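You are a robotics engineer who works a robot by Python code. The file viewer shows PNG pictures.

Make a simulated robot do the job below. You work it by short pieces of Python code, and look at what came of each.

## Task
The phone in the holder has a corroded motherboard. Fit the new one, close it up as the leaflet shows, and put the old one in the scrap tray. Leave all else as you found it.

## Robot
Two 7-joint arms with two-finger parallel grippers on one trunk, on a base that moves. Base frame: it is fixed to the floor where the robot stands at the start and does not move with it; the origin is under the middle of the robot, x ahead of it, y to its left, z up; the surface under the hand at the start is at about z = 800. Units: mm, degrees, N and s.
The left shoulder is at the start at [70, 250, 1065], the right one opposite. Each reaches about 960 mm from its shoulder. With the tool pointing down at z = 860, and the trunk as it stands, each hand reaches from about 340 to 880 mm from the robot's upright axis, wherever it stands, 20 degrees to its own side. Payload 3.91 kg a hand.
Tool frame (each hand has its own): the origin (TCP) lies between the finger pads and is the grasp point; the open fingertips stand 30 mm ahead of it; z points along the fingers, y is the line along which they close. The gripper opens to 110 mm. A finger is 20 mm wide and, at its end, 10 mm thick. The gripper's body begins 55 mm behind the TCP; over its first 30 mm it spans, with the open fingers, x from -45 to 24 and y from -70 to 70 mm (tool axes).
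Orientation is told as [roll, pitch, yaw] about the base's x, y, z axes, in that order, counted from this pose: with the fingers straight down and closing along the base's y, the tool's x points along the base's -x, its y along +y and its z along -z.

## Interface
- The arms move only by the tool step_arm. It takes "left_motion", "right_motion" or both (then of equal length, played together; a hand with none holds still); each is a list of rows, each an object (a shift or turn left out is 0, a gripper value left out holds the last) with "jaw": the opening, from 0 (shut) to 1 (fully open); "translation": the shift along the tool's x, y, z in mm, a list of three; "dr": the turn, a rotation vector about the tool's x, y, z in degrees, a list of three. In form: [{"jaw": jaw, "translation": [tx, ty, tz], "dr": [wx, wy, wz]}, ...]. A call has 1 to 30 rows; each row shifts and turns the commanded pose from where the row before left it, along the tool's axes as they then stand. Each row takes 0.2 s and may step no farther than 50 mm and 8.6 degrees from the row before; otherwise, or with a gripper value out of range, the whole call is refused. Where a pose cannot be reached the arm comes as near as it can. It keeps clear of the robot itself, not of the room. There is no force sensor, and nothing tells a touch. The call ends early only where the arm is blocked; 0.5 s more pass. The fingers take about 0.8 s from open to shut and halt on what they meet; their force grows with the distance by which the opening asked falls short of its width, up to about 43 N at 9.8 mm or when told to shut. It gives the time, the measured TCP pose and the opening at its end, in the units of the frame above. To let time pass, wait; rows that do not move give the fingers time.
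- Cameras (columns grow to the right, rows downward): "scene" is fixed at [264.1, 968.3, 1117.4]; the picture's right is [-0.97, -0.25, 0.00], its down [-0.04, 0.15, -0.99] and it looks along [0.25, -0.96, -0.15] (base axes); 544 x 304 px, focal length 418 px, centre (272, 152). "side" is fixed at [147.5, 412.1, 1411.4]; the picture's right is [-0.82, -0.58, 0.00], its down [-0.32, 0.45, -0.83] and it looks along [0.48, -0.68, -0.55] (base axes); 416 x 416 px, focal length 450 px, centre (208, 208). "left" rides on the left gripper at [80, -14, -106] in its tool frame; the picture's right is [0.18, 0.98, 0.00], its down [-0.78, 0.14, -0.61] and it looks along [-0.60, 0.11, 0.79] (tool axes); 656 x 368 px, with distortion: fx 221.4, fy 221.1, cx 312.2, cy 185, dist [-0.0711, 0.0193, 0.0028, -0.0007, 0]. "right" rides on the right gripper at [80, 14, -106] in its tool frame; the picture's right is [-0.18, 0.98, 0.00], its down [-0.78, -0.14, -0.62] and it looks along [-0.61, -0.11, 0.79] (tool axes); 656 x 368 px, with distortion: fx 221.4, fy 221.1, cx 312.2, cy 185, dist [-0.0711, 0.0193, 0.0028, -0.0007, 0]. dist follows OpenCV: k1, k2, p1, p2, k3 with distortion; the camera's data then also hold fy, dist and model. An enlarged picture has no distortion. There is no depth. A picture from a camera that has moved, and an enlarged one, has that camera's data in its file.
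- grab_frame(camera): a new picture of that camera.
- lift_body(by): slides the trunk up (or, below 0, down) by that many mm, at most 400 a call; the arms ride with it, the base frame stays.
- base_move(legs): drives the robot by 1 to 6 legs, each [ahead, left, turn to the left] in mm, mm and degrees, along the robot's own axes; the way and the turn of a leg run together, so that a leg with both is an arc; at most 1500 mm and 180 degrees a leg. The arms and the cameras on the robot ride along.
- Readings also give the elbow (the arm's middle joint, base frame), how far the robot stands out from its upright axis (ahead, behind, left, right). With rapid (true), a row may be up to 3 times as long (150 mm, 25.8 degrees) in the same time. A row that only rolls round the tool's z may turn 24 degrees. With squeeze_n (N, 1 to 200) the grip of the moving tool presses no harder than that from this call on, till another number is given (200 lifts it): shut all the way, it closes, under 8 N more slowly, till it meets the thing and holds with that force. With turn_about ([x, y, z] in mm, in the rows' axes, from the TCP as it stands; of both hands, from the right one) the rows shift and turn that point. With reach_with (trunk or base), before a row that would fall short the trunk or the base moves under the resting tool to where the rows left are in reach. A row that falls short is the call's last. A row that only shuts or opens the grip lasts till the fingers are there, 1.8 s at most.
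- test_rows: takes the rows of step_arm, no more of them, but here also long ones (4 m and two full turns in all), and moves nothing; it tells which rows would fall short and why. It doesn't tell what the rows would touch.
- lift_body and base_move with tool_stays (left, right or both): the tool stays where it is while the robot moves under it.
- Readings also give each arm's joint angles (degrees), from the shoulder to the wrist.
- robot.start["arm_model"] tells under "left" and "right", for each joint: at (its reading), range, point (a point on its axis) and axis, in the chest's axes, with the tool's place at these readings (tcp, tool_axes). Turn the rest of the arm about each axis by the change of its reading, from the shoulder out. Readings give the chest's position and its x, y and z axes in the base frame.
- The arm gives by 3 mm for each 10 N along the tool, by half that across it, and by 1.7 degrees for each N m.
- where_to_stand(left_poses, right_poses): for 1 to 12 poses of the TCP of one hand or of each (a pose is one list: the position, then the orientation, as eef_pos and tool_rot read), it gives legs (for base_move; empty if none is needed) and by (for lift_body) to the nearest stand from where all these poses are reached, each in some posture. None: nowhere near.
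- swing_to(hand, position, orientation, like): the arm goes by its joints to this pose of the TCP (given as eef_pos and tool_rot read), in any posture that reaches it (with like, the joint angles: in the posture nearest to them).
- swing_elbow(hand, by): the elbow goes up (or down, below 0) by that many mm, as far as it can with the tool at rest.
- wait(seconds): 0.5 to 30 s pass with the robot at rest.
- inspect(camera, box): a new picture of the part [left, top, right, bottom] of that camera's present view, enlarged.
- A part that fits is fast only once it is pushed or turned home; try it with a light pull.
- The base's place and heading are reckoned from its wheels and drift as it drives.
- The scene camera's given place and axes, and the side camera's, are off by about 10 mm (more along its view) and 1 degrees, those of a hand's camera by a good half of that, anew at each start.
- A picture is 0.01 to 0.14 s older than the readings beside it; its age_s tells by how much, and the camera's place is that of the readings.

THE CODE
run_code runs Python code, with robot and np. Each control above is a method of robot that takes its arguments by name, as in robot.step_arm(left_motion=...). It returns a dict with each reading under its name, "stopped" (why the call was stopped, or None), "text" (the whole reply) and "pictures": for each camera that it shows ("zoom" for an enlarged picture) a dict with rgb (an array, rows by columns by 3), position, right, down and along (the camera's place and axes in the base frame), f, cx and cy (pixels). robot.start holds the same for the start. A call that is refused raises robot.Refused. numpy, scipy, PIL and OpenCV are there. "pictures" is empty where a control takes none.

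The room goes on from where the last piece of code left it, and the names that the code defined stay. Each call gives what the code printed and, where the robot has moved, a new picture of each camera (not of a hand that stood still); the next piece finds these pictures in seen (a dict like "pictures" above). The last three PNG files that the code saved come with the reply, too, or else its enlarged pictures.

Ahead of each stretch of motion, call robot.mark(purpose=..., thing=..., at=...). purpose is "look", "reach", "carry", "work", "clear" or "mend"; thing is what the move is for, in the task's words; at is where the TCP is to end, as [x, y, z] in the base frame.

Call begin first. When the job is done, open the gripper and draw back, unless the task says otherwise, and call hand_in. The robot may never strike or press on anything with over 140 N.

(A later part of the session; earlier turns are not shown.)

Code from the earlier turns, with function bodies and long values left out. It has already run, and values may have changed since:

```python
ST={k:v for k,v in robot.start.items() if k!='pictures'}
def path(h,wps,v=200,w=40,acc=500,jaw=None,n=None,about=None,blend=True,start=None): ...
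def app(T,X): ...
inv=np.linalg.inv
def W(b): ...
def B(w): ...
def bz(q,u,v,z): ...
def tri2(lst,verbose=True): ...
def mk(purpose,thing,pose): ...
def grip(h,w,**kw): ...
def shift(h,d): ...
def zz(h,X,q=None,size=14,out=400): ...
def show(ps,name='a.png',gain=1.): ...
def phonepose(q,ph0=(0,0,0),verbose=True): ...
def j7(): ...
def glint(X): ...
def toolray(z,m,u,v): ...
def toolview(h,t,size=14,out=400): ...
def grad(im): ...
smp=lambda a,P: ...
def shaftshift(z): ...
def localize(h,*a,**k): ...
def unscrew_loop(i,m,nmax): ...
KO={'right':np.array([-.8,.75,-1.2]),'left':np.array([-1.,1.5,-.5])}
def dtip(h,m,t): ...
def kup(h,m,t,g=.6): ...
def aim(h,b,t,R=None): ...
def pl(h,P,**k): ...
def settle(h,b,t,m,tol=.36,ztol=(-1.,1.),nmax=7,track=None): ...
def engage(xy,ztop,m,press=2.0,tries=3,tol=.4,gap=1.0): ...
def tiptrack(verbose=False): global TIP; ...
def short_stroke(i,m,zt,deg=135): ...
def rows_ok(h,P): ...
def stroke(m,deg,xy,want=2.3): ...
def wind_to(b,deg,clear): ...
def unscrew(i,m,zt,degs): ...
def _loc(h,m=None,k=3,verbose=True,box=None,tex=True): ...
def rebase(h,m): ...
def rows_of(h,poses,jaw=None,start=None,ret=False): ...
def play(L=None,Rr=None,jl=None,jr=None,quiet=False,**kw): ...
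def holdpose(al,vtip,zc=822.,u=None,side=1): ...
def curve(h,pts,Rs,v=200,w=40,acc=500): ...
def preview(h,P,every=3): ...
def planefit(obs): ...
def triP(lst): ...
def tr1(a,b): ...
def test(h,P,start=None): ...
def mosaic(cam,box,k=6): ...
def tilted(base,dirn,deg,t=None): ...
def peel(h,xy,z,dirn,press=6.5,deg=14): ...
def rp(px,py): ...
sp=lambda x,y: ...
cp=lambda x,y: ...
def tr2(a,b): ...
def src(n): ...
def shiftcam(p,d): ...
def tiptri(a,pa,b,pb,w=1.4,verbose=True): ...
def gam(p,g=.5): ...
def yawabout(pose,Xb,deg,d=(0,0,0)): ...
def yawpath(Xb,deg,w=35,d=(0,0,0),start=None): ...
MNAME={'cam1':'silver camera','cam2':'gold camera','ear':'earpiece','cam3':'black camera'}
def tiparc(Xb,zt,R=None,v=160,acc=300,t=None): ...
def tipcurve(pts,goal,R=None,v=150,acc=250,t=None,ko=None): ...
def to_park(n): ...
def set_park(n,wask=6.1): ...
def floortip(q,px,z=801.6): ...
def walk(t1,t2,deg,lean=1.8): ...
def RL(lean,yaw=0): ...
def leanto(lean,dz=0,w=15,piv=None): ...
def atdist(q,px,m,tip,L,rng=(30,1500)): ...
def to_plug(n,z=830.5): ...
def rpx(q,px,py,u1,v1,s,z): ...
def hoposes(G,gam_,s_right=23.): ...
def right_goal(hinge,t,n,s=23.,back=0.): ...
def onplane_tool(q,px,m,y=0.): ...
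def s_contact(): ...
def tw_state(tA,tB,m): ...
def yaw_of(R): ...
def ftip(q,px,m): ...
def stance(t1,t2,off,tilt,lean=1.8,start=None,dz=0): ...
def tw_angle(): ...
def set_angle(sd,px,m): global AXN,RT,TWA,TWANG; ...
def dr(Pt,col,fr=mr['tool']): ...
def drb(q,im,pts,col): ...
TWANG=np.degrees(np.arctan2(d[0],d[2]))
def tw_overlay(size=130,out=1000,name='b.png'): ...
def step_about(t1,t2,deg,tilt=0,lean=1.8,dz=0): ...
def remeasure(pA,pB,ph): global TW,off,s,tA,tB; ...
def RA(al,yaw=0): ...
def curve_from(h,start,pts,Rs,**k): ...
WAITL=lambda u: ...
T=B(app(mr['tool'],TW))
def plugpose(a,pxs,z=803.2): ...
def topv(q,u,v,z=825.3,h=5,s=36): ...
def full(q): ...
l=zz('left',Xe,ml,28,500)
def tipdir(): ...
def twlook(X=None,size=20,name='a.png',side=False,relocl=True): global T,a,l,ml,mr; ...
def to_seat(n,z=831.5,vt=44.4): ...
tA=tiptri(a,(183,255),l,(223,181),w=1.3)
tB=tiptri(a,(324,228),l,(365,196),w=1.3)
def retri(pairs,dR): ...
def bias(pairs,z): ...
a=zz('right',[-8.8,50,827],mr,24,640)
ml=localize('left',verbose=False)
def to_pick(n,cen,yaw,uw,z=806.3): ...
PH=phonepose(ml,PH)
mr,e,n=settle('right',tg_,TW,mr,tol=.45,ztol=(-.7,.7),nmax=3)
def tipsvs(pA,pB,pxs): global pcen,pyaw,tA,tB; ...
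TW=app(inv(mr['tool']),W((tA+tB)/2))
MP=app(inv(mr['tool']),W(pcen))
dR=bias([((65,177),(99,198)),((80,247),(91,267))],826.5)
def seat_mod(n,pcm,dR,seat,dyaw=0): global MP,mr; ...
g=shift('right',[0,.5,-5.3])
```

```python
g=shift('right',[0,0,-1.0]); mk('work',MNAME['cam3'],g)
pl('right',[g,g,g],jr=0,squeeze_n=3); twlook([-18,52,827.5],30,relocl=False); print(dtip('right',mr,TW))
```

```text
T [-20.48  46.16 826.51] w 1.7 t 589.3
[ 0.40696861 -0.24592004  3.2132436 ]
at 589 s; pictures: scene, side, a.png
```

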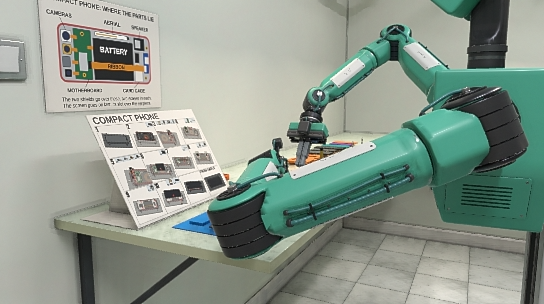

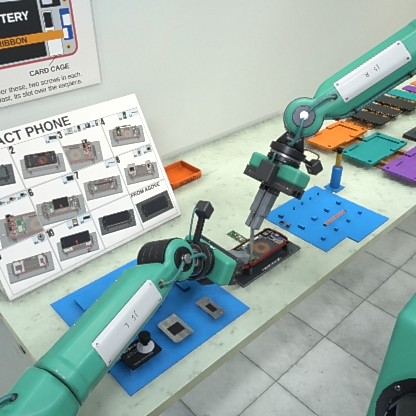

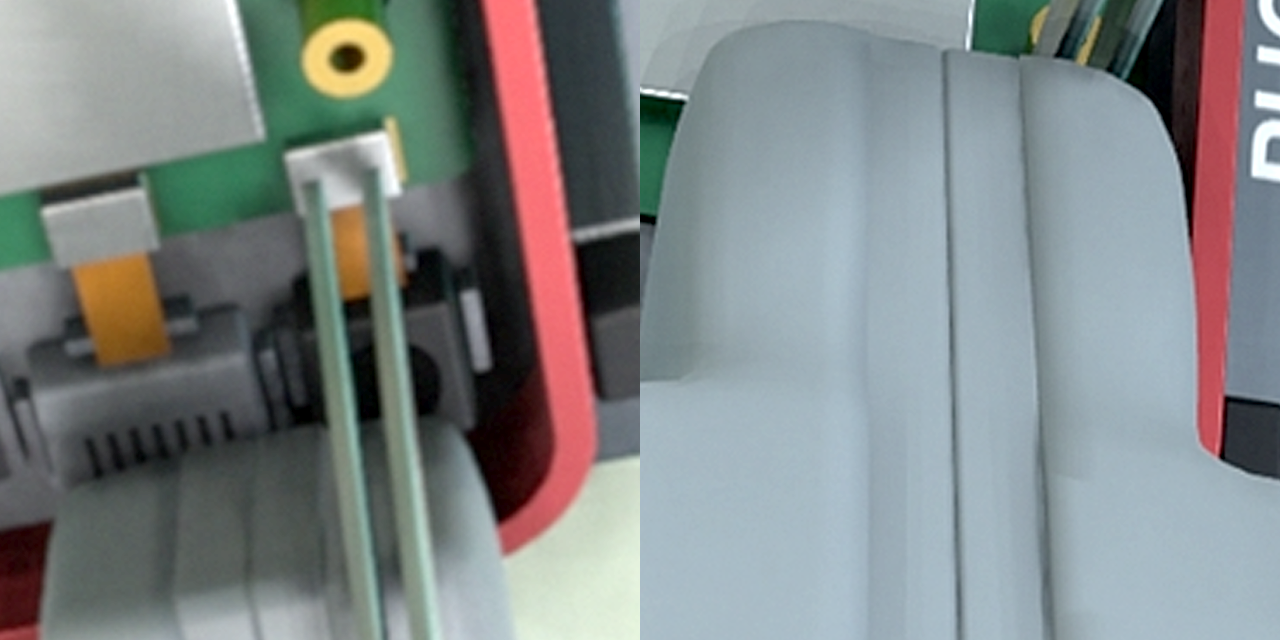

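```python
grip('right',0,squeeze_n=2,quiet=True); twlook([-18,52,827.5],30,relocl=False); print(dtip('right',mr,TW))
```

```text
T [-20.95  46.21 825.41] w 1.7 t 589.9
[-0.06615036 -0.19481532  2.10496247]
at 590 s; pictures: scene, side, a.png
```

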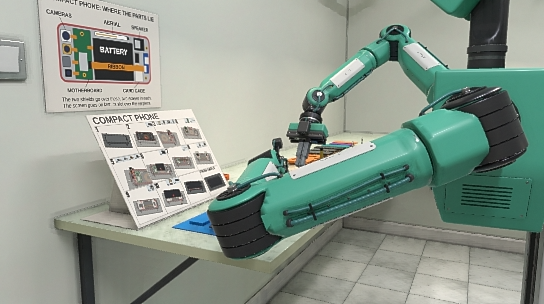

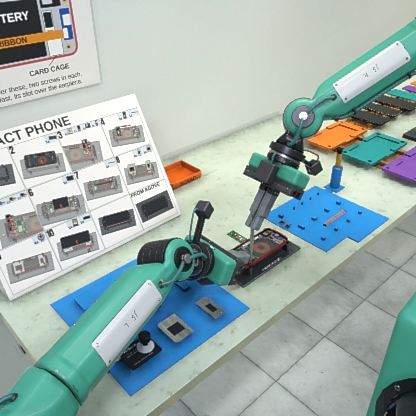

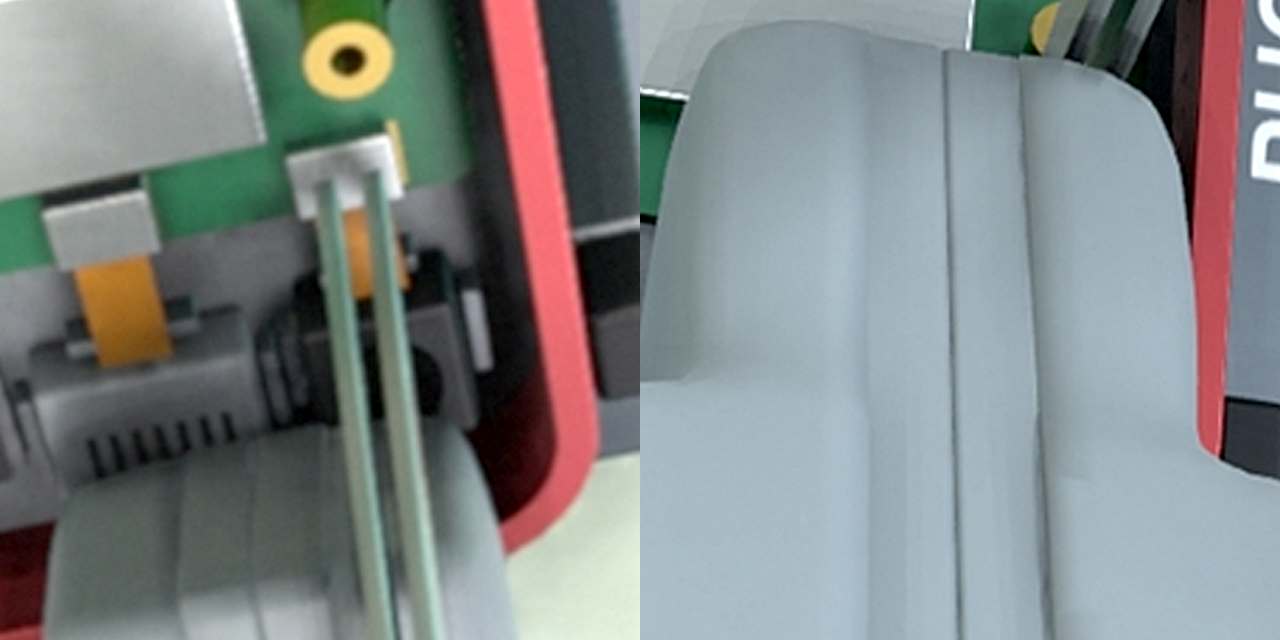

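```python
g=shift('right',[0,0,-1.7]); mk('work',MNAME['cam3'],g)
pl('right',path('right',[g],v=5,acc=30)); grip('right',0,squeeze_n=200,quiet=True); twlook([-18,52,827.5],30,relocl=False); print(dtip('right',mr,TW))
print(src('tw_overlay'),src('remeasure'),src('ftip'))
```

```text
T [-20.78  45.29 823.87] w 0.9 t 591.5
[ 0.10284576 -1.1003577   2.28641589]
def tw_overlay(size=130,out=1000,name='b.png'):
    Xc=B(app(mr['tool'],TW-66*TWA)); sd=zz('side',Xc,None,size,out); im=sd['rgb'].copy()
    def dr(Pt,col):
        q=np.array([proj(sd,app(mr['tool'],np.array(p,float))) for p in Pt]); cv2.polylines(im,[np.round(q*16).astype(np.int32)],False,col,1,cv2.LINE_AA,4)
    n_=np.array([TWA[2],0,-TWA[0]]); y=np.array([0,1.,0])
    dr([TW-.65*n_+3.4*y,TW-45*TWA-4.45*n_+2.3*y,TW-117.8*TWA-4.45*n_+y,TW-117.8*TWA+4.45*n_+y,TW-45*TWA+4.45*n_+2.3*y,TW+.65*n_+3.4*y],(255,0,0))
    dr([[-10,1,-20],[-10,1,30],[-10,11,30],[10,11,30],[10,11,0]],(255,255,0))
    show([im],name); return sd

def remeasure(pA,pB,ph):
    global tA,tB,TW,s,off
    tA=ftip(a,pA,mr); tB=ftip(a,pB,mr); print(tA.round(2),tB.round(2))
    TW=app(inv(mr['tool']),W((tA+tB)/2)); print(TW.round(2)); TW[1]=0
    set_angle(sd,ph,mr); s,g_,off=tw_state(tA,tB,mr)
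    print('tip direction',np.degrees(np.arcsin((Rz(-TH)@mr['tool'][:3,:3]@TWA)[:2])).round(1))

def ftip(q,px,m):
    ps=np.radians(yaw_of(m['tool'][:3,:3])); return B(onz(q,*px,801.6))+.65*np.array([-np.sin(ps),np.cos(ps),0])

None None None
at 592 s; pictures: scene, side, a.png
```

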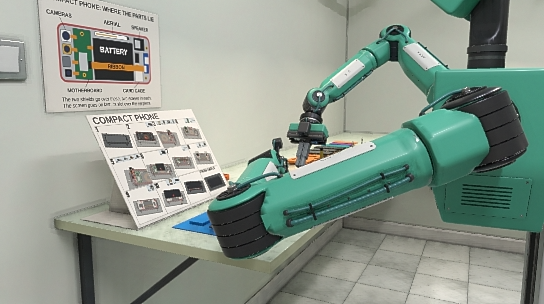

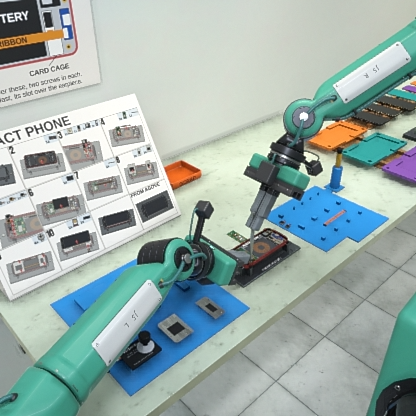

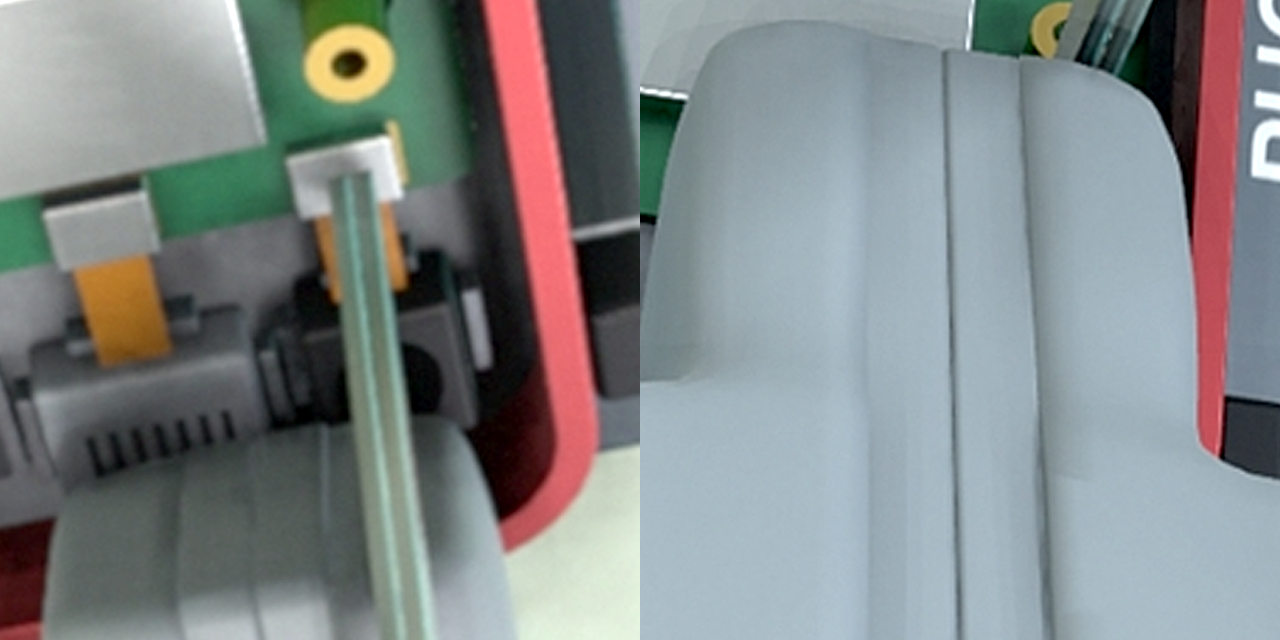

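```python
tp=bz(a,351,175,826.75)+[0,.65,0]; print(tp, TW)
TW=app(inv(mr['tool']),W(tp)); print(TW); TW[1]=0
sd=tw_overlay()
```

```text
[-20.75442367  45.48403761 826.77264158] [49.42442263  0.         99.97270819]
[47.61234221 -0.02792923 97.69216487]
at 592 s; pictures: b.png
```

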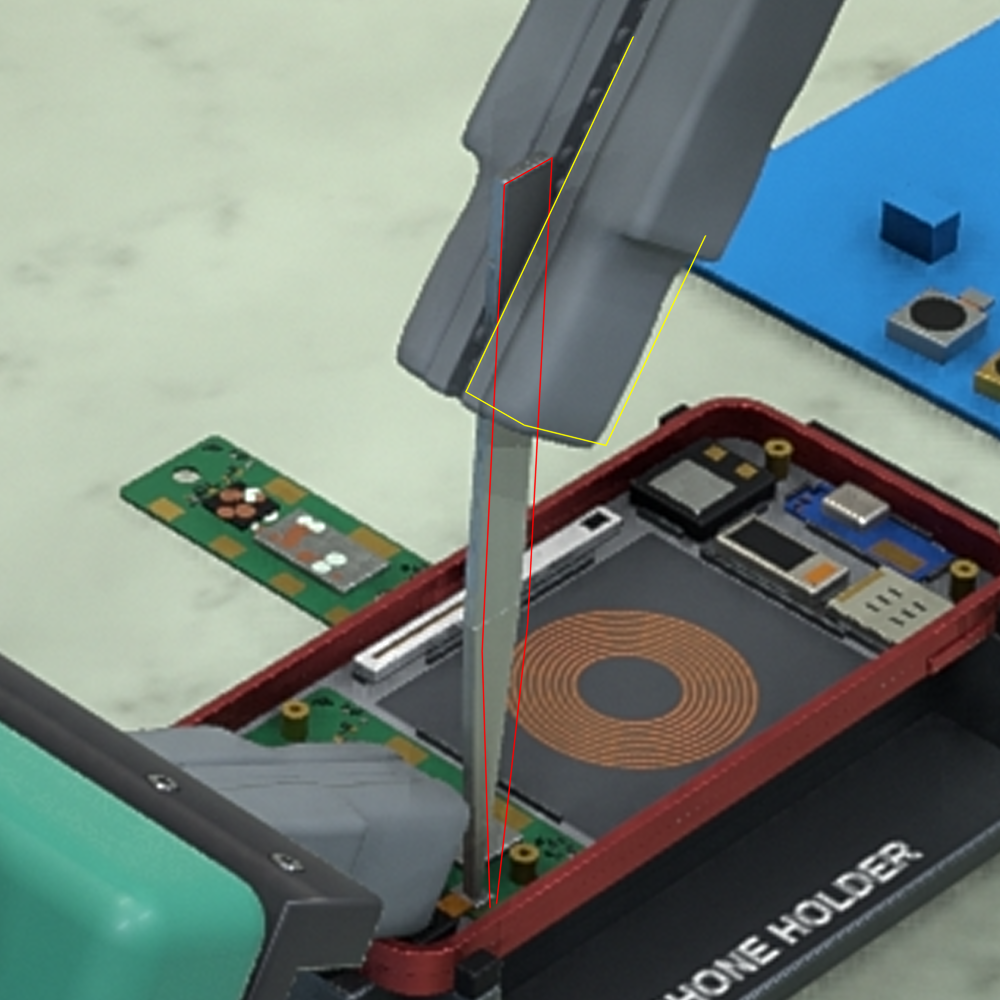

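```python
set_angle(sd,(499,182),mr)
KO['left']=np.array([.3,.7,.3])
lb=to_pick('cam2',np.array([25.57,-140.2]),9,2)
```

```text
heel [-22.2  -0.    3. ] L 117.6 angle 34.2 s 26.7 axis x 1.6
[[-21.0, 46.0, 829.0], [-19.0, 44.0, 841.0], [-15.0, 26.0, 847.0], [-11.0, -1.0, 846.0], [-5.0, -28.0, 846.0], [1.0, -54.0, 846.0], [8.0, -81.0, 846.0], [16.0, -108.0, 846.0], [23.0, -133.0, 841.0], [25.0, -140.0, 823.0], [25.0, -140.0, 810.0], [25.0, -140.0, 806.0]]
every row is in reach
T [  26.23 -140.48  805.78] w 0.9 t 594.4
[-0.36  0.  ] 8.958223943347003
at 594 s; pictures: scene, right, left, side, a.png, b.png
```

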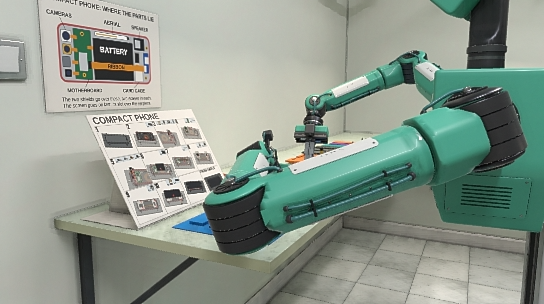

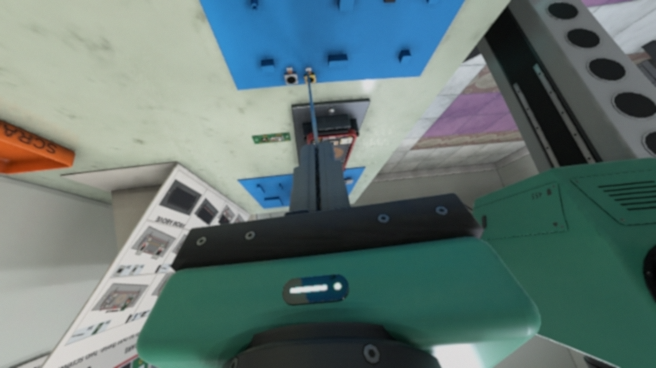

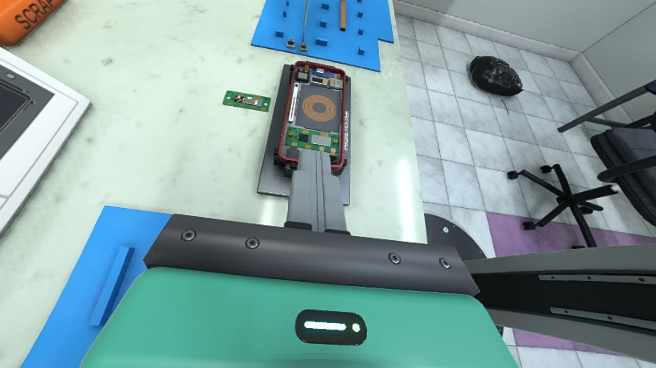

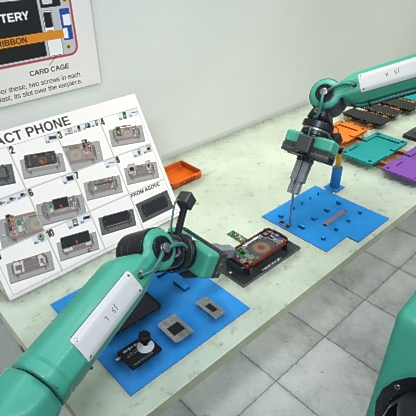

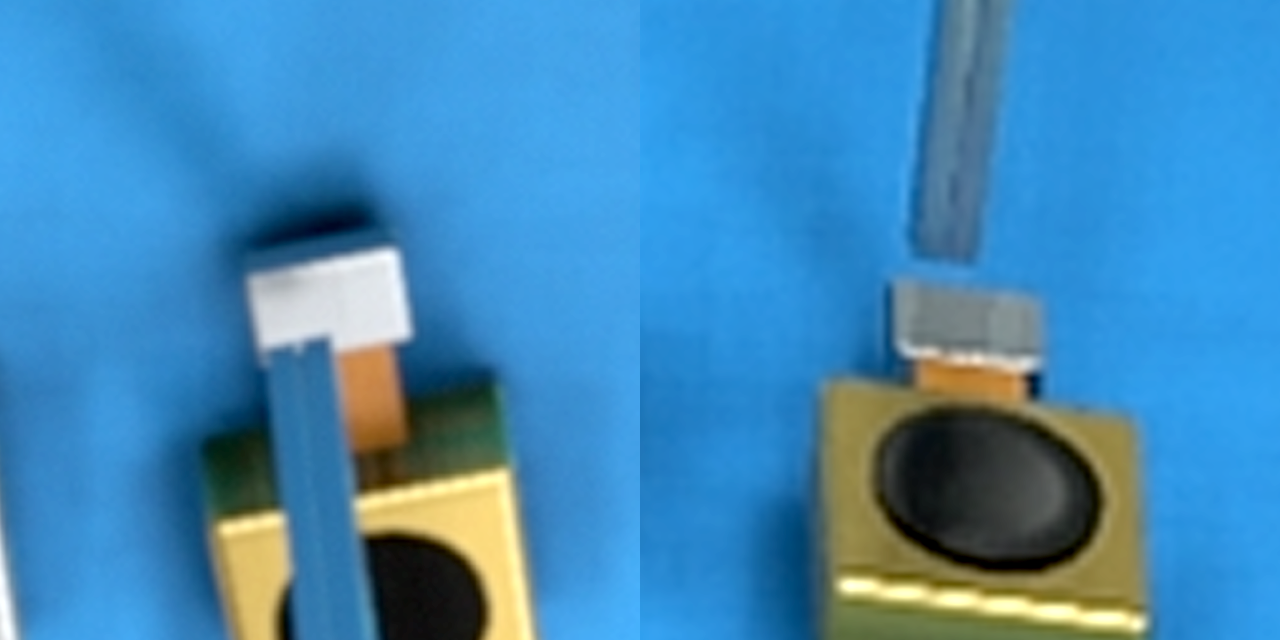

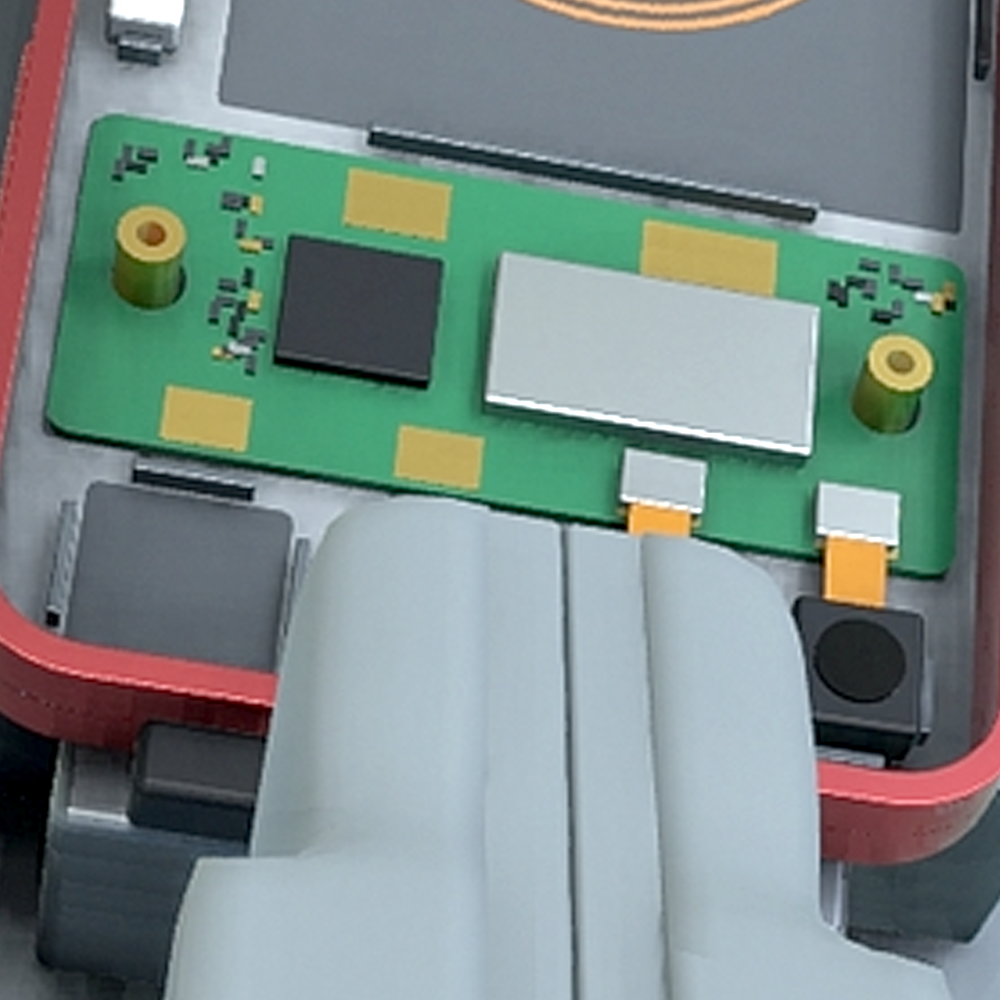

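```python
pcen,pyaw=plugpose(a,[(247,273),(396,246),(413,338),(262,366)])
print(np.array([B(tri2([(a,*pa),(l,*pb)],False)) for pa,pb in [((247,273),(255,282)),((396,246),(403,296)),((413,338),(400,366))]]).round(2))
print(tiptri(a,(298,344),l,(304,260),w=0))
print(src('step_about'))
```

```text
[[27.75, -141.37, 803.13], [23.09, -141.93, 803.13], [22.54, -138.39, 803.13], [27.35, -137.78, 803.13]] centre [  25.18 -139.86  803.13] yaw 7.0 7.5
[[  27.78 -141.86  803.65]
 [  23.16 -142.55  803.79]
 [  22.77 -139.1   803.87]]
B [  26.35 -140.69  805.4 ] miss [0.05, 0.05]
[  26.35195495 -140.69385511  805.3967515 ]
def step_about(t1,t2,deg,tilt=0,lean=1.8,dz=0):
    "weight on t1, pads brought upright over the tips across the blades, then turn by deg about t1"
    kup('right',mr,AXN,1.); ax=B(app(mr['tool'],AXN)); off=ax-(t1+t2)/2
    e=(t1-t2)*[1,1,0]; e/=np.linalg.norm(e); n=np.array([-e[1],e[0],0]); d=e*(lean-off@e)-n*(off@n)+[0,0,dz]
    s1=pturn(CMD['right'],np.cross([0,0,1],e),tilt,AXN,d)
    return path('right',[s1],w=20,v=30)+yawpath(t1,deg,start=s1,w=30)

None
at 594 s; pictures: none, as the robot has not moved
```

```python
print(tiptri(a,(298,344),l,(304,260)))
ax=np.array([-np.sin(np.radians(pyaw)),np.cos(np.radians(pyaw)),0]); tg=np.r_[pcen[:2],804.3]-.1*ax
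kup('right',mr,TW,.8); g=aim('right',tg,TW,RL(TWANG+.4,pyaw+.1)); mk('reach',MNAME['cam2'],g)
pl('right',path('right',[g],v=10,w=10,about=TW)); mr=localize('right',verbose=False)
mr,e,k=settle('right',tg,TW,mr,tol=.45,ztol=(-.7,.6),nmax=2); print(e.round(2),k)
twlook([pcen[0],pcen[1],804],20); print(tipdir(),yaw_of(mr['tool'][:3,:3]))
```

```text
B [  26.37 -140.52  805.95] miss [0.08, 0.08]
[  26.36609565 -140.52496096  805.94968323]
[-0.26 -0.33 -0.57] 1
T [  25.45 -139.63  804.86] w 0.9 t 595.4
[ 0.24 -0.16] 7.338807031882664
at 595 s; pictures: scene, side, a.png
```

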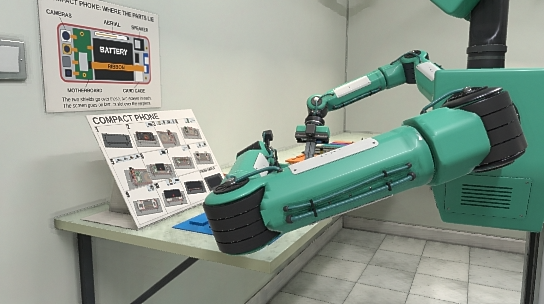

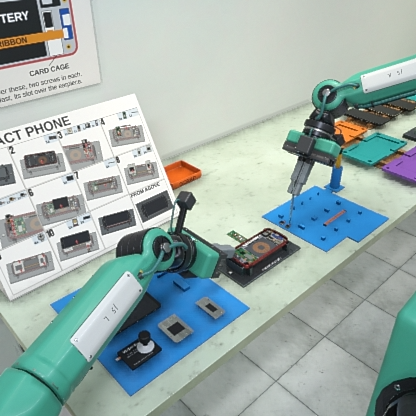

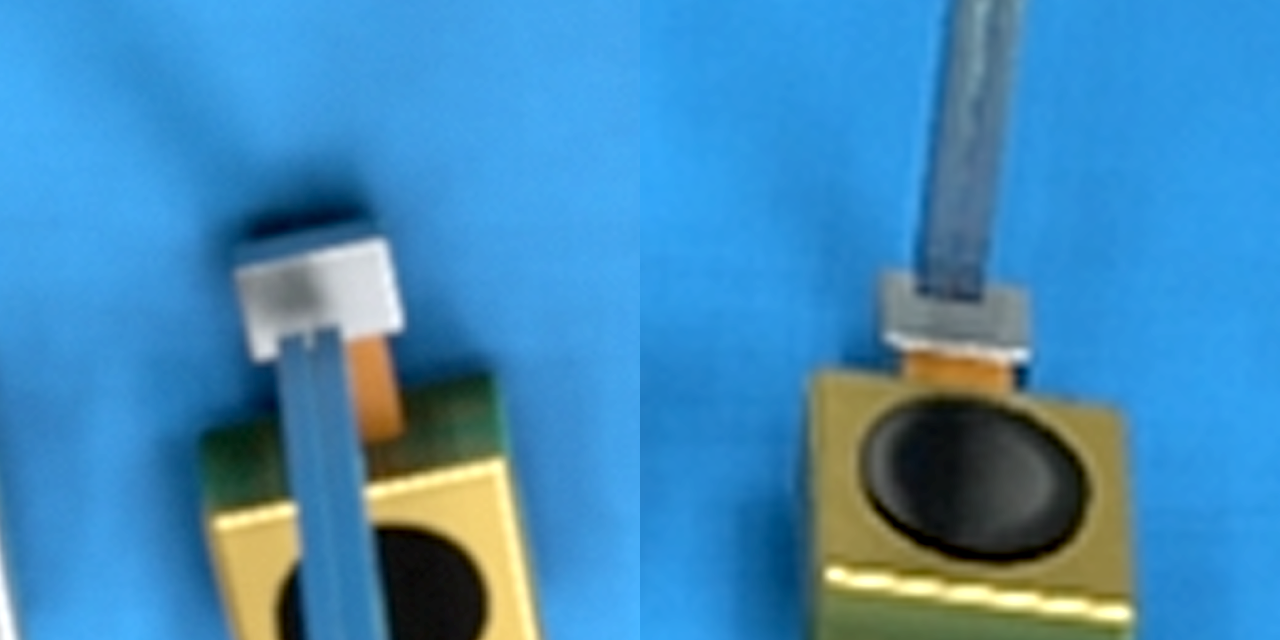

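```python
print(tiptri(a,(309,331),l,(311,299)),np.array([B(tri2([(a,*pa),(l,*pb)],False)) for pa,pb in [((237,266),(243,274)),((386,237),(390,288)),((403,331),(388,356)),((254,360),(245,343))]]).mean(0))
g=shift('right',[-.15,-.25,-.55]); mk('reach',MNAME['cam2'],g); pl('right',[g])
twlook([pcen[0],pcen[1],804],20,relocl=False)
if abs(T[0]-pcen[0])<.7 and -.9<T[1]-pcen[1]<.5 and T[2]<804.9:
    grip('right',3.4,quiet=True); print(ST['right_width']); twlook([pcen[0],pcen[1],804],20,relocl=False)
```

```text
B [  25.56 -139.81  805.07] miss [0.04, 0.04]
[  25.56214468 -139.80553682  805.06630475] [  25.22827091 -140.43462801  803.76107887]
T [  25.06 -140.06  803.62] w 0.9 t 596.0
1.5
T [  24.11 -140.05  804.02] w 1.5 t 597.2
at 597 s; pictures: scene, side, a.png
```

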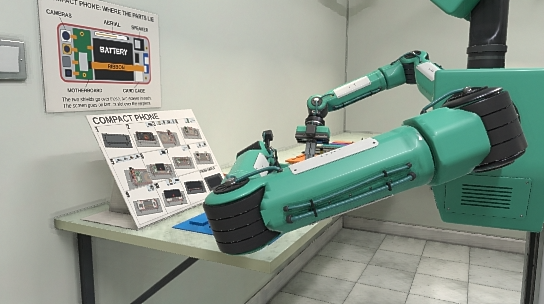

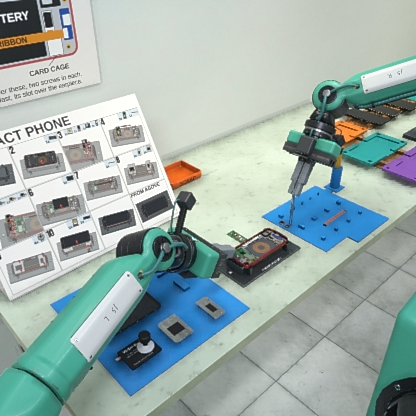

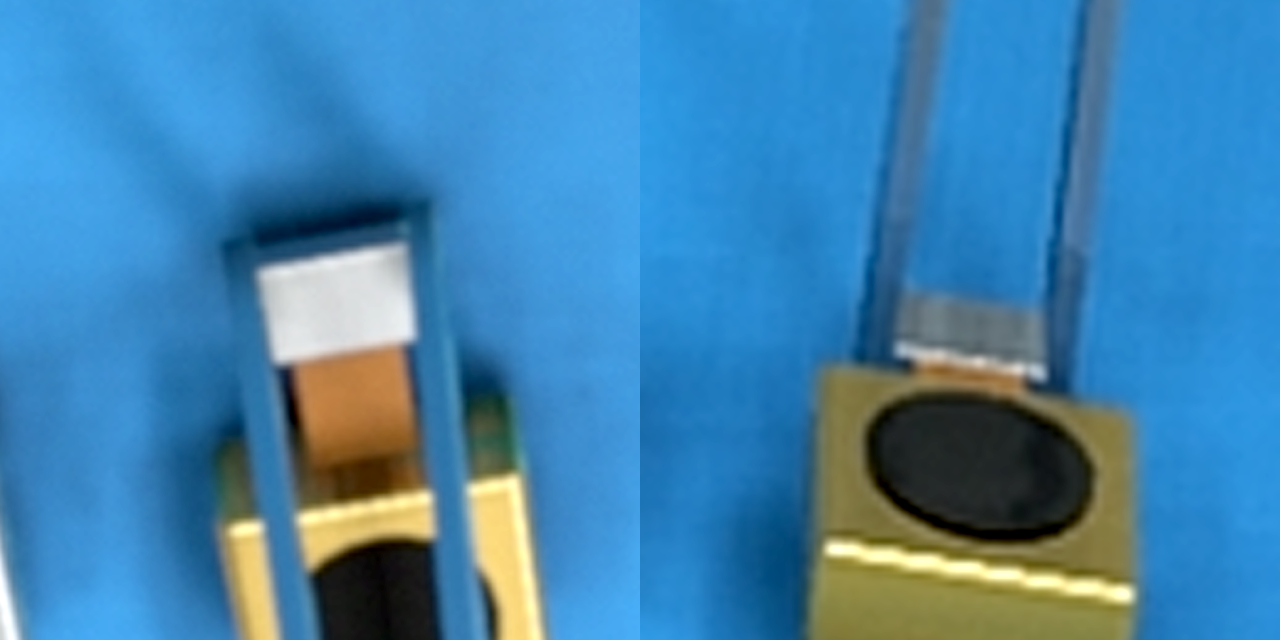

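```python
prs=[((257,267),(263,293)),((408,243),(406,304)),((417,340),(406,376)),((275,365),(255,352)),((225,522),(180,367)),((524,477),(496,413))]
print(np.array([B(tri2([(a,*pa),(l,*pb)],False)) for pa,pb in prs]).round(2))
print(ftip(a,(236,243),mr),ftip(a,(418,205),mr))
X=[25,-133,804]
a2=zz('right',X,mr,26,640); l2=zz('left',X,ml,26,640); s2=zz('side',X,None,30,640); show([gam(a2,.8),gam(l2,.8)],'a.png'); show([gam(s2,.8)],'b.png')
```

```text
[[  27.05 -141.51  803.37]
 [  22.47 -142.11  803.65]
 [  22.22 -138.49  803.77]
 [  26.84 -138.05  803.75]
 [  28.9  -133.79  805.56]
 [  19.2  -134.63  805.77]]
[  27.45718668 -140.09524899  801.52669881] [  21.71684525 -140.84149305  801.52595994]
at 597 s; pictures: a.png, b.png
```

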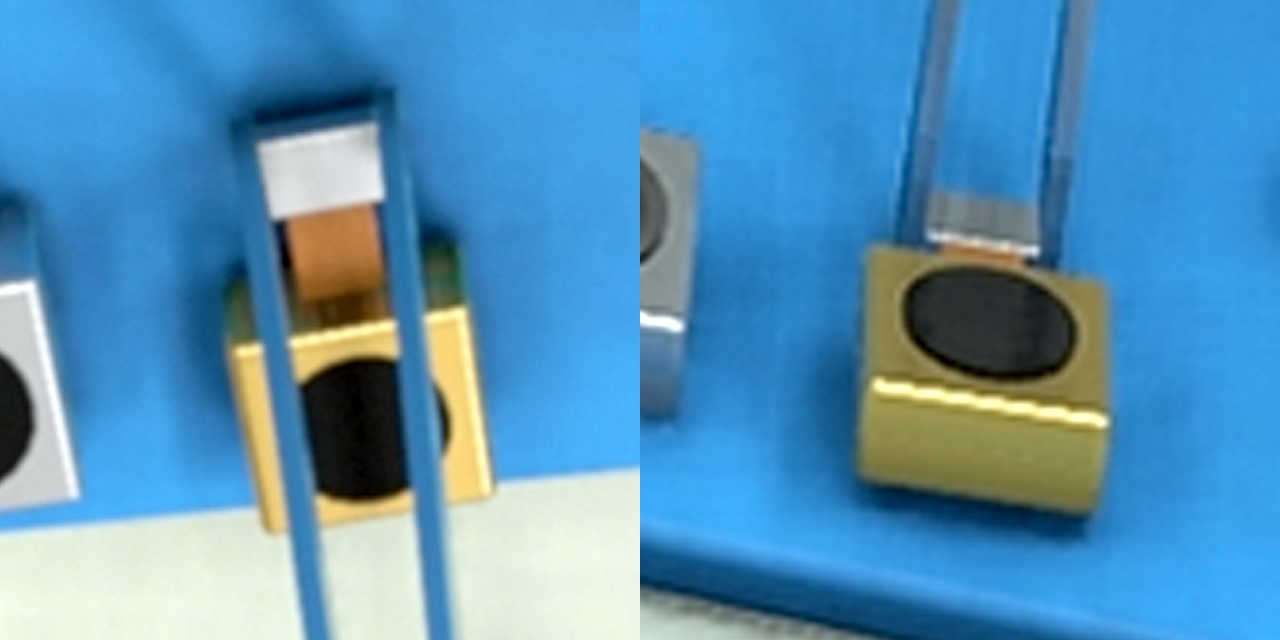

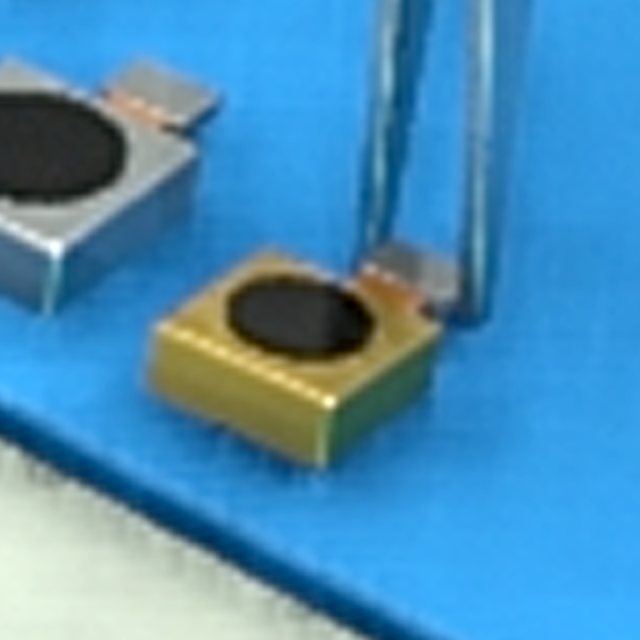

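```python
prs=[((232,347),(228,247)),((468,310),(469,281)),((495,494),(468,419)),((263,533),(234,384))]
c=np.array([B(tri2([(a2,*pa),(l2,*pb)],False)) for pa,pb in prs]); print(c.round(2)); d=(c[2]+c[3]-c[0]-c[1])/2; print(d, np.degrees(np.arctan2(d[2],np.hypot(*d[:2]))))
```

```text
[[  28.87 -133.72  805.63]
 [  19.2  -134.62  805.84]
 [  18.35 -125.31  806.47]
 [  27.95 -124.37  806.41]]
[-0.88583601  9.32587278  0.70095081] 4.279191356981072
at 597 s; pictures: none, as the robot has not moved
```

```python
grip('right',0,squeeze_n=200,quiet=True); twlook([25,-137,804],24,relocl=False); sd=tw_overlay()
```

```text
T [  24.42 -140.2   803.77] w 1.3 t 597.8
at 598 s; pictures: scene, side, a.png, b.png
```

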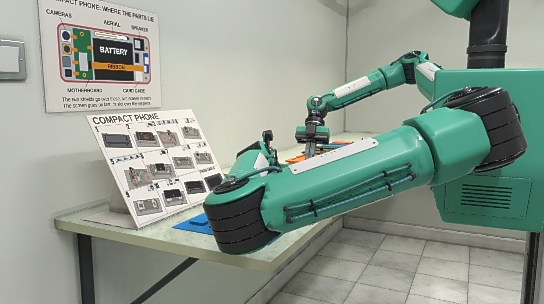

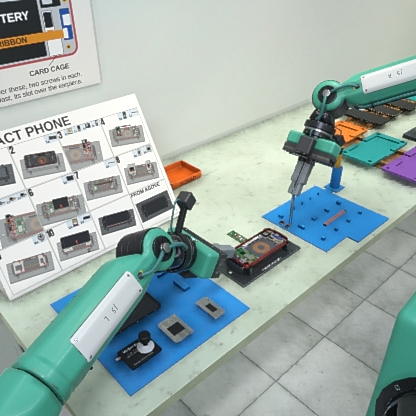

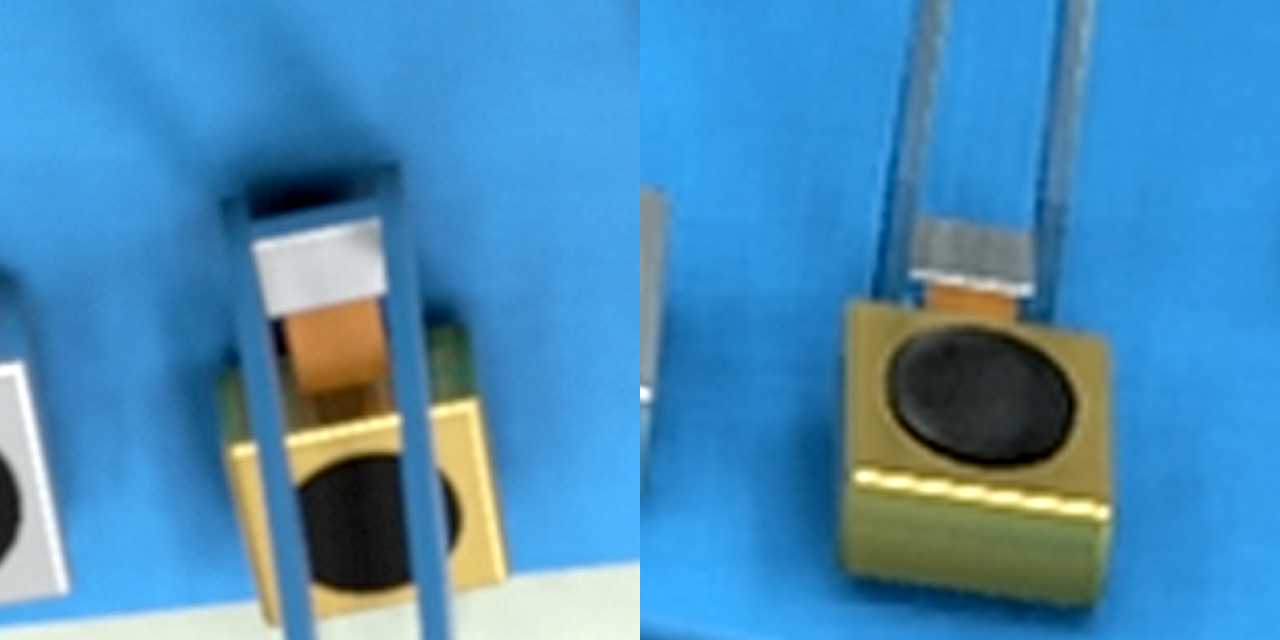

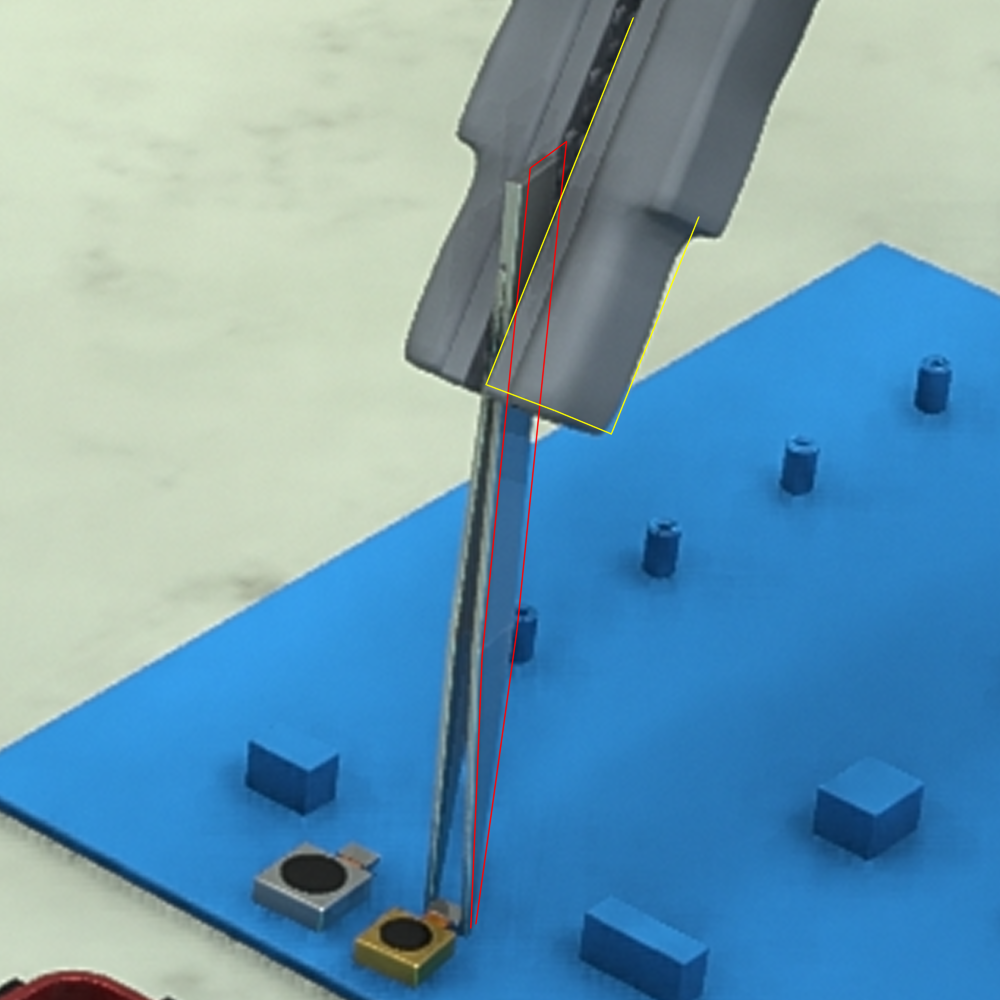

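```python
rel=tipsvs((232,201),(388,166),[(252,241),(380,216),(389,294),(266,316)])
prs=[((226,446),(208,299)),((478,399),(469,338)),((508,578),(470,510)),((266,624),(214,475))]
c=np.array([B(tri2([(a,*pa),(l,*pb)],False)) for pa,pb in prs]); print(c.round(2)); d=(c[2]+c[3]-c[0]-c[1])/2; print(d, np.degrees(np.arctan2(d[2],np.hypot(*d[:2]))))
prs=[((252,241),(278,217)),((380,216),(394,230)),((389,294),(392,292)),((266,316),(272,275))]
c=np.array([B(tri2([(a,*pa),(l,*pb)],False)) for pa,pb in prs]); print(c.round(2),c.mean(0))
TW=app(inv(mr['tool']),W((tA+tB)/2)); print(TW.round(2)); TW[1]=0; set_angle(sd,(513,183),mr)
```

```text
[[27.31, -140.1, 803.13], [22.53, -140.64, 803.13], [22.31, -137.02, 803.13], [26.97, -136.58, 803.13]] centre [  24.78 -138.59  803.13] yaw 5.9 4.5
[(2.87, -1.53), (-3.02, -1.78)] 7.3
s 24.4 gap 4.9 N 0.369 w 3.14 pad-tips [-0.3 -0.3 84.1]
[[  29.03 -133.56  806.1 ]
 [  19.36 -134.62  806.12]
 [  18.34 -125.29  805.98]
 [  27.87 -124.14  805.95]]
[-1.08768217  9.37510535 -0.1462796 ] -0.8879573854951052
[[  27.25 -141.48  804.55]
 [  22.71 -142.1   804.64]
 [  22.46 -138.52  804.64]
 [  27.02 -138.03  804.59]] [  24.86191926 -140.03268376  804.60460195]
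[48.97 -0.46 99.49]
heel [-23.1   0.    5.3] L 118.6 angle 35.3 s 23.5 axis x -0.2
at 598 s; pictures: none, as the robot has not moved
```

```python
to_seat('cam2',830.6,44.8)
```

```text
[[23.0, -140.0, 805.0], [23.0, -140.0, 816.0], [23.0, -139.0, 833.0], [19.0, -121.0, 845.0], [16.0, -97.0, 846.0], [12.0, -73.0, 846.0], [8.0, -48.0, 846.0], [6.0, -23.0, 846.0], [5.0, 2.0, 846.0], [5.0, 25.0, 846.0], [5.0, 43.0, 844.0], [5.0, 45.0, 834.0], [5.0, 45.0, 831.0]]
every row is in reach
right loc n 11 3 19 med 0.05 0.11 0.22 sd 0.09 B [  4.63  27.93 939.36] -cmd [ 0.14  1.37 -0.77] [-0.54  0.17 -0.  ]
T [  4.39  45.5  829.88] w 1.3 t 600.7
[-0.13  0.01]
at 601 s; pictures: scene, right, side, a.png
```

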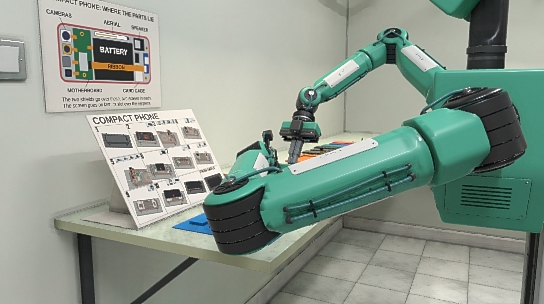

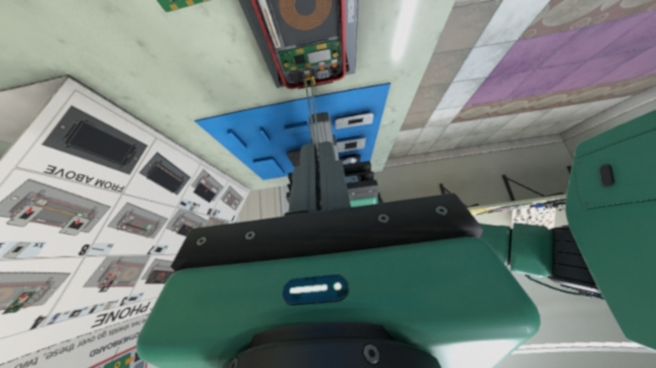

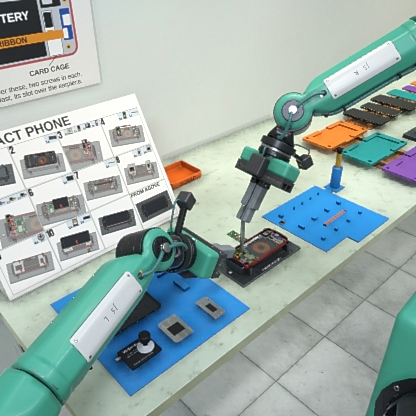

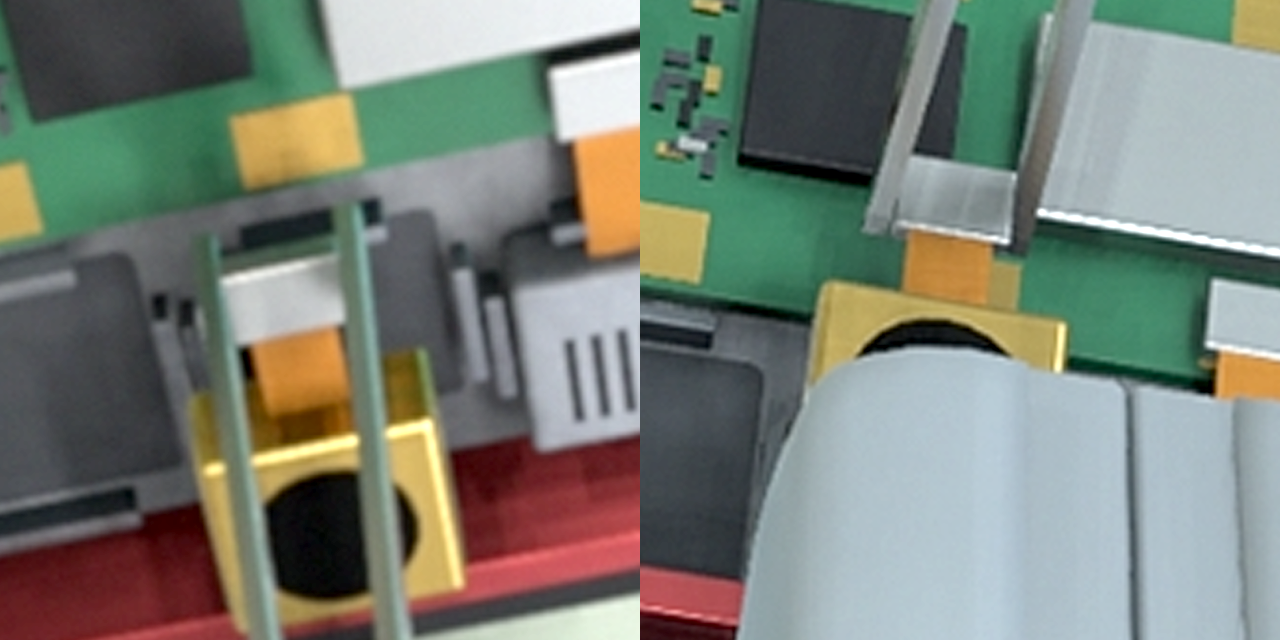

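```python
dR=bias([((550,68),(575,280)),((557,141),(566,348))],826.5); dR2=bias([((339,87),(399,212))],826.9)
sk=np.array([bz(a,*p,825.35) for p in [(230,116),(354,93),(365,166),(245,190)]]); print(sk.round(2),sk.mean(0))
dR=(2*dR+dR2)/3
c=retri([((221,280),(272,154)),((338,255),(378,172)),((346,322),(371,242)),((234,345),(256,226))],dR); print(c.round(2),c.mean(0).round(2)); pcm=c.mean(0)
c=retri([((198,466),(184,281)),((432,420),(428,320))],dR); print(c.round(2),c.mean(0).round(2), np.degrees(np.arctan2((c[0]-c[1])[1],(c[0]-c[1])[0])))
print(bz(a,466,586,c[:,2].mean())+dR)
```

```text
bias [-0.15  0.03  0.  ]
bias [-0.66  0.03  0.  ]
[[  6.03  43.7  825.37]
 [  1.04  43.85 825.37]
 [  1.15  47.44 825.38]
 [  6.08  47.38 825.38]] [  3.57238211  45.59442044 825.37449359]
[[  6.88  44.31 832.71]
 [  2.34  44.3  832.68]
 [  2.44  47.69 832.66]
 [  7.07  47.79 832.56]] [  4.68  46.02 832.65]
[[  9.62  52.   834.09]
 [ -0.15  51.97 834.2 ]] [  4.74  51.99 834.14] 0.1670778004500834
[ -0.41609584  61.43560681 834.17666368]
at 601 s; pictures: none, as the robot has not moved
```

```python
for p in [(187,326),(194,360),(164,320),(463,272),(478,378),(493,295),(508,398),(375,226),(378,240),(550,68),(557,141),(130,516),(133,526)]: print(p,bz(a,*p,825.6 if p[0]<540 else 826.5).round(2))
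print(phonepose(mr,PH))
```

```text
(187, 326) [  9.63  53.33 825.63]
(194, 360) [  9.68  55.17 825.63]
(164, 320) [ 10.51  52.78 825.63]
(463, 272) [ -2.02  53.49 825.63]
(478, 378) [ -1.89  59.23 825.63]
(493, 295) [ -3.09  55.   825.63]
(508, 398) [ -3.01  60.66 825.63]
(375, 226) [  1.19  50.24 825.63]
(378, 240) [  1.18  50.97 825.63]
(550, 68) [ -6.74  43.53 826.52]
(557, 141) [ -6.61  47.06 826.52]
(130, 516) [ 14.01  62.94 825.63]
(133, 526) [ 13.99  63.54 825.63]
 phone [-0.1   0.23  0.09] [('on', 18, np.float64(0.01)), ('of', 21, np.float64(0.01)), ('ol', 25, np.float64(0.0))]
[-0.1009513   0.23184512  0.08502538]
at 601 s; pictures: none, as the robot has not moved
```

```python
pcm=pcm-dR; dR=np.zeros(3); seat_mod('cam2',pcm,dR,np.array([3.8,45.45]))
```

```text
right loc n 11 3 21 med 0.05 0.1 0.22 sd 0.09 B [  3.59  26.66 937.33] -cmd [ 0.2   0.44 -0.2 ] [-0.56  0.13 -0.03]
[ 0.3  0.1 -0.2] 1
T [  3.71  44.98 825.64] w 1.3 t 602.7
[  4.32300005  45.47975307 828.41109928] [0.54317723 0.01530787 0.29318654]
at 603 s; pictures: scene, right, side, a.png
```

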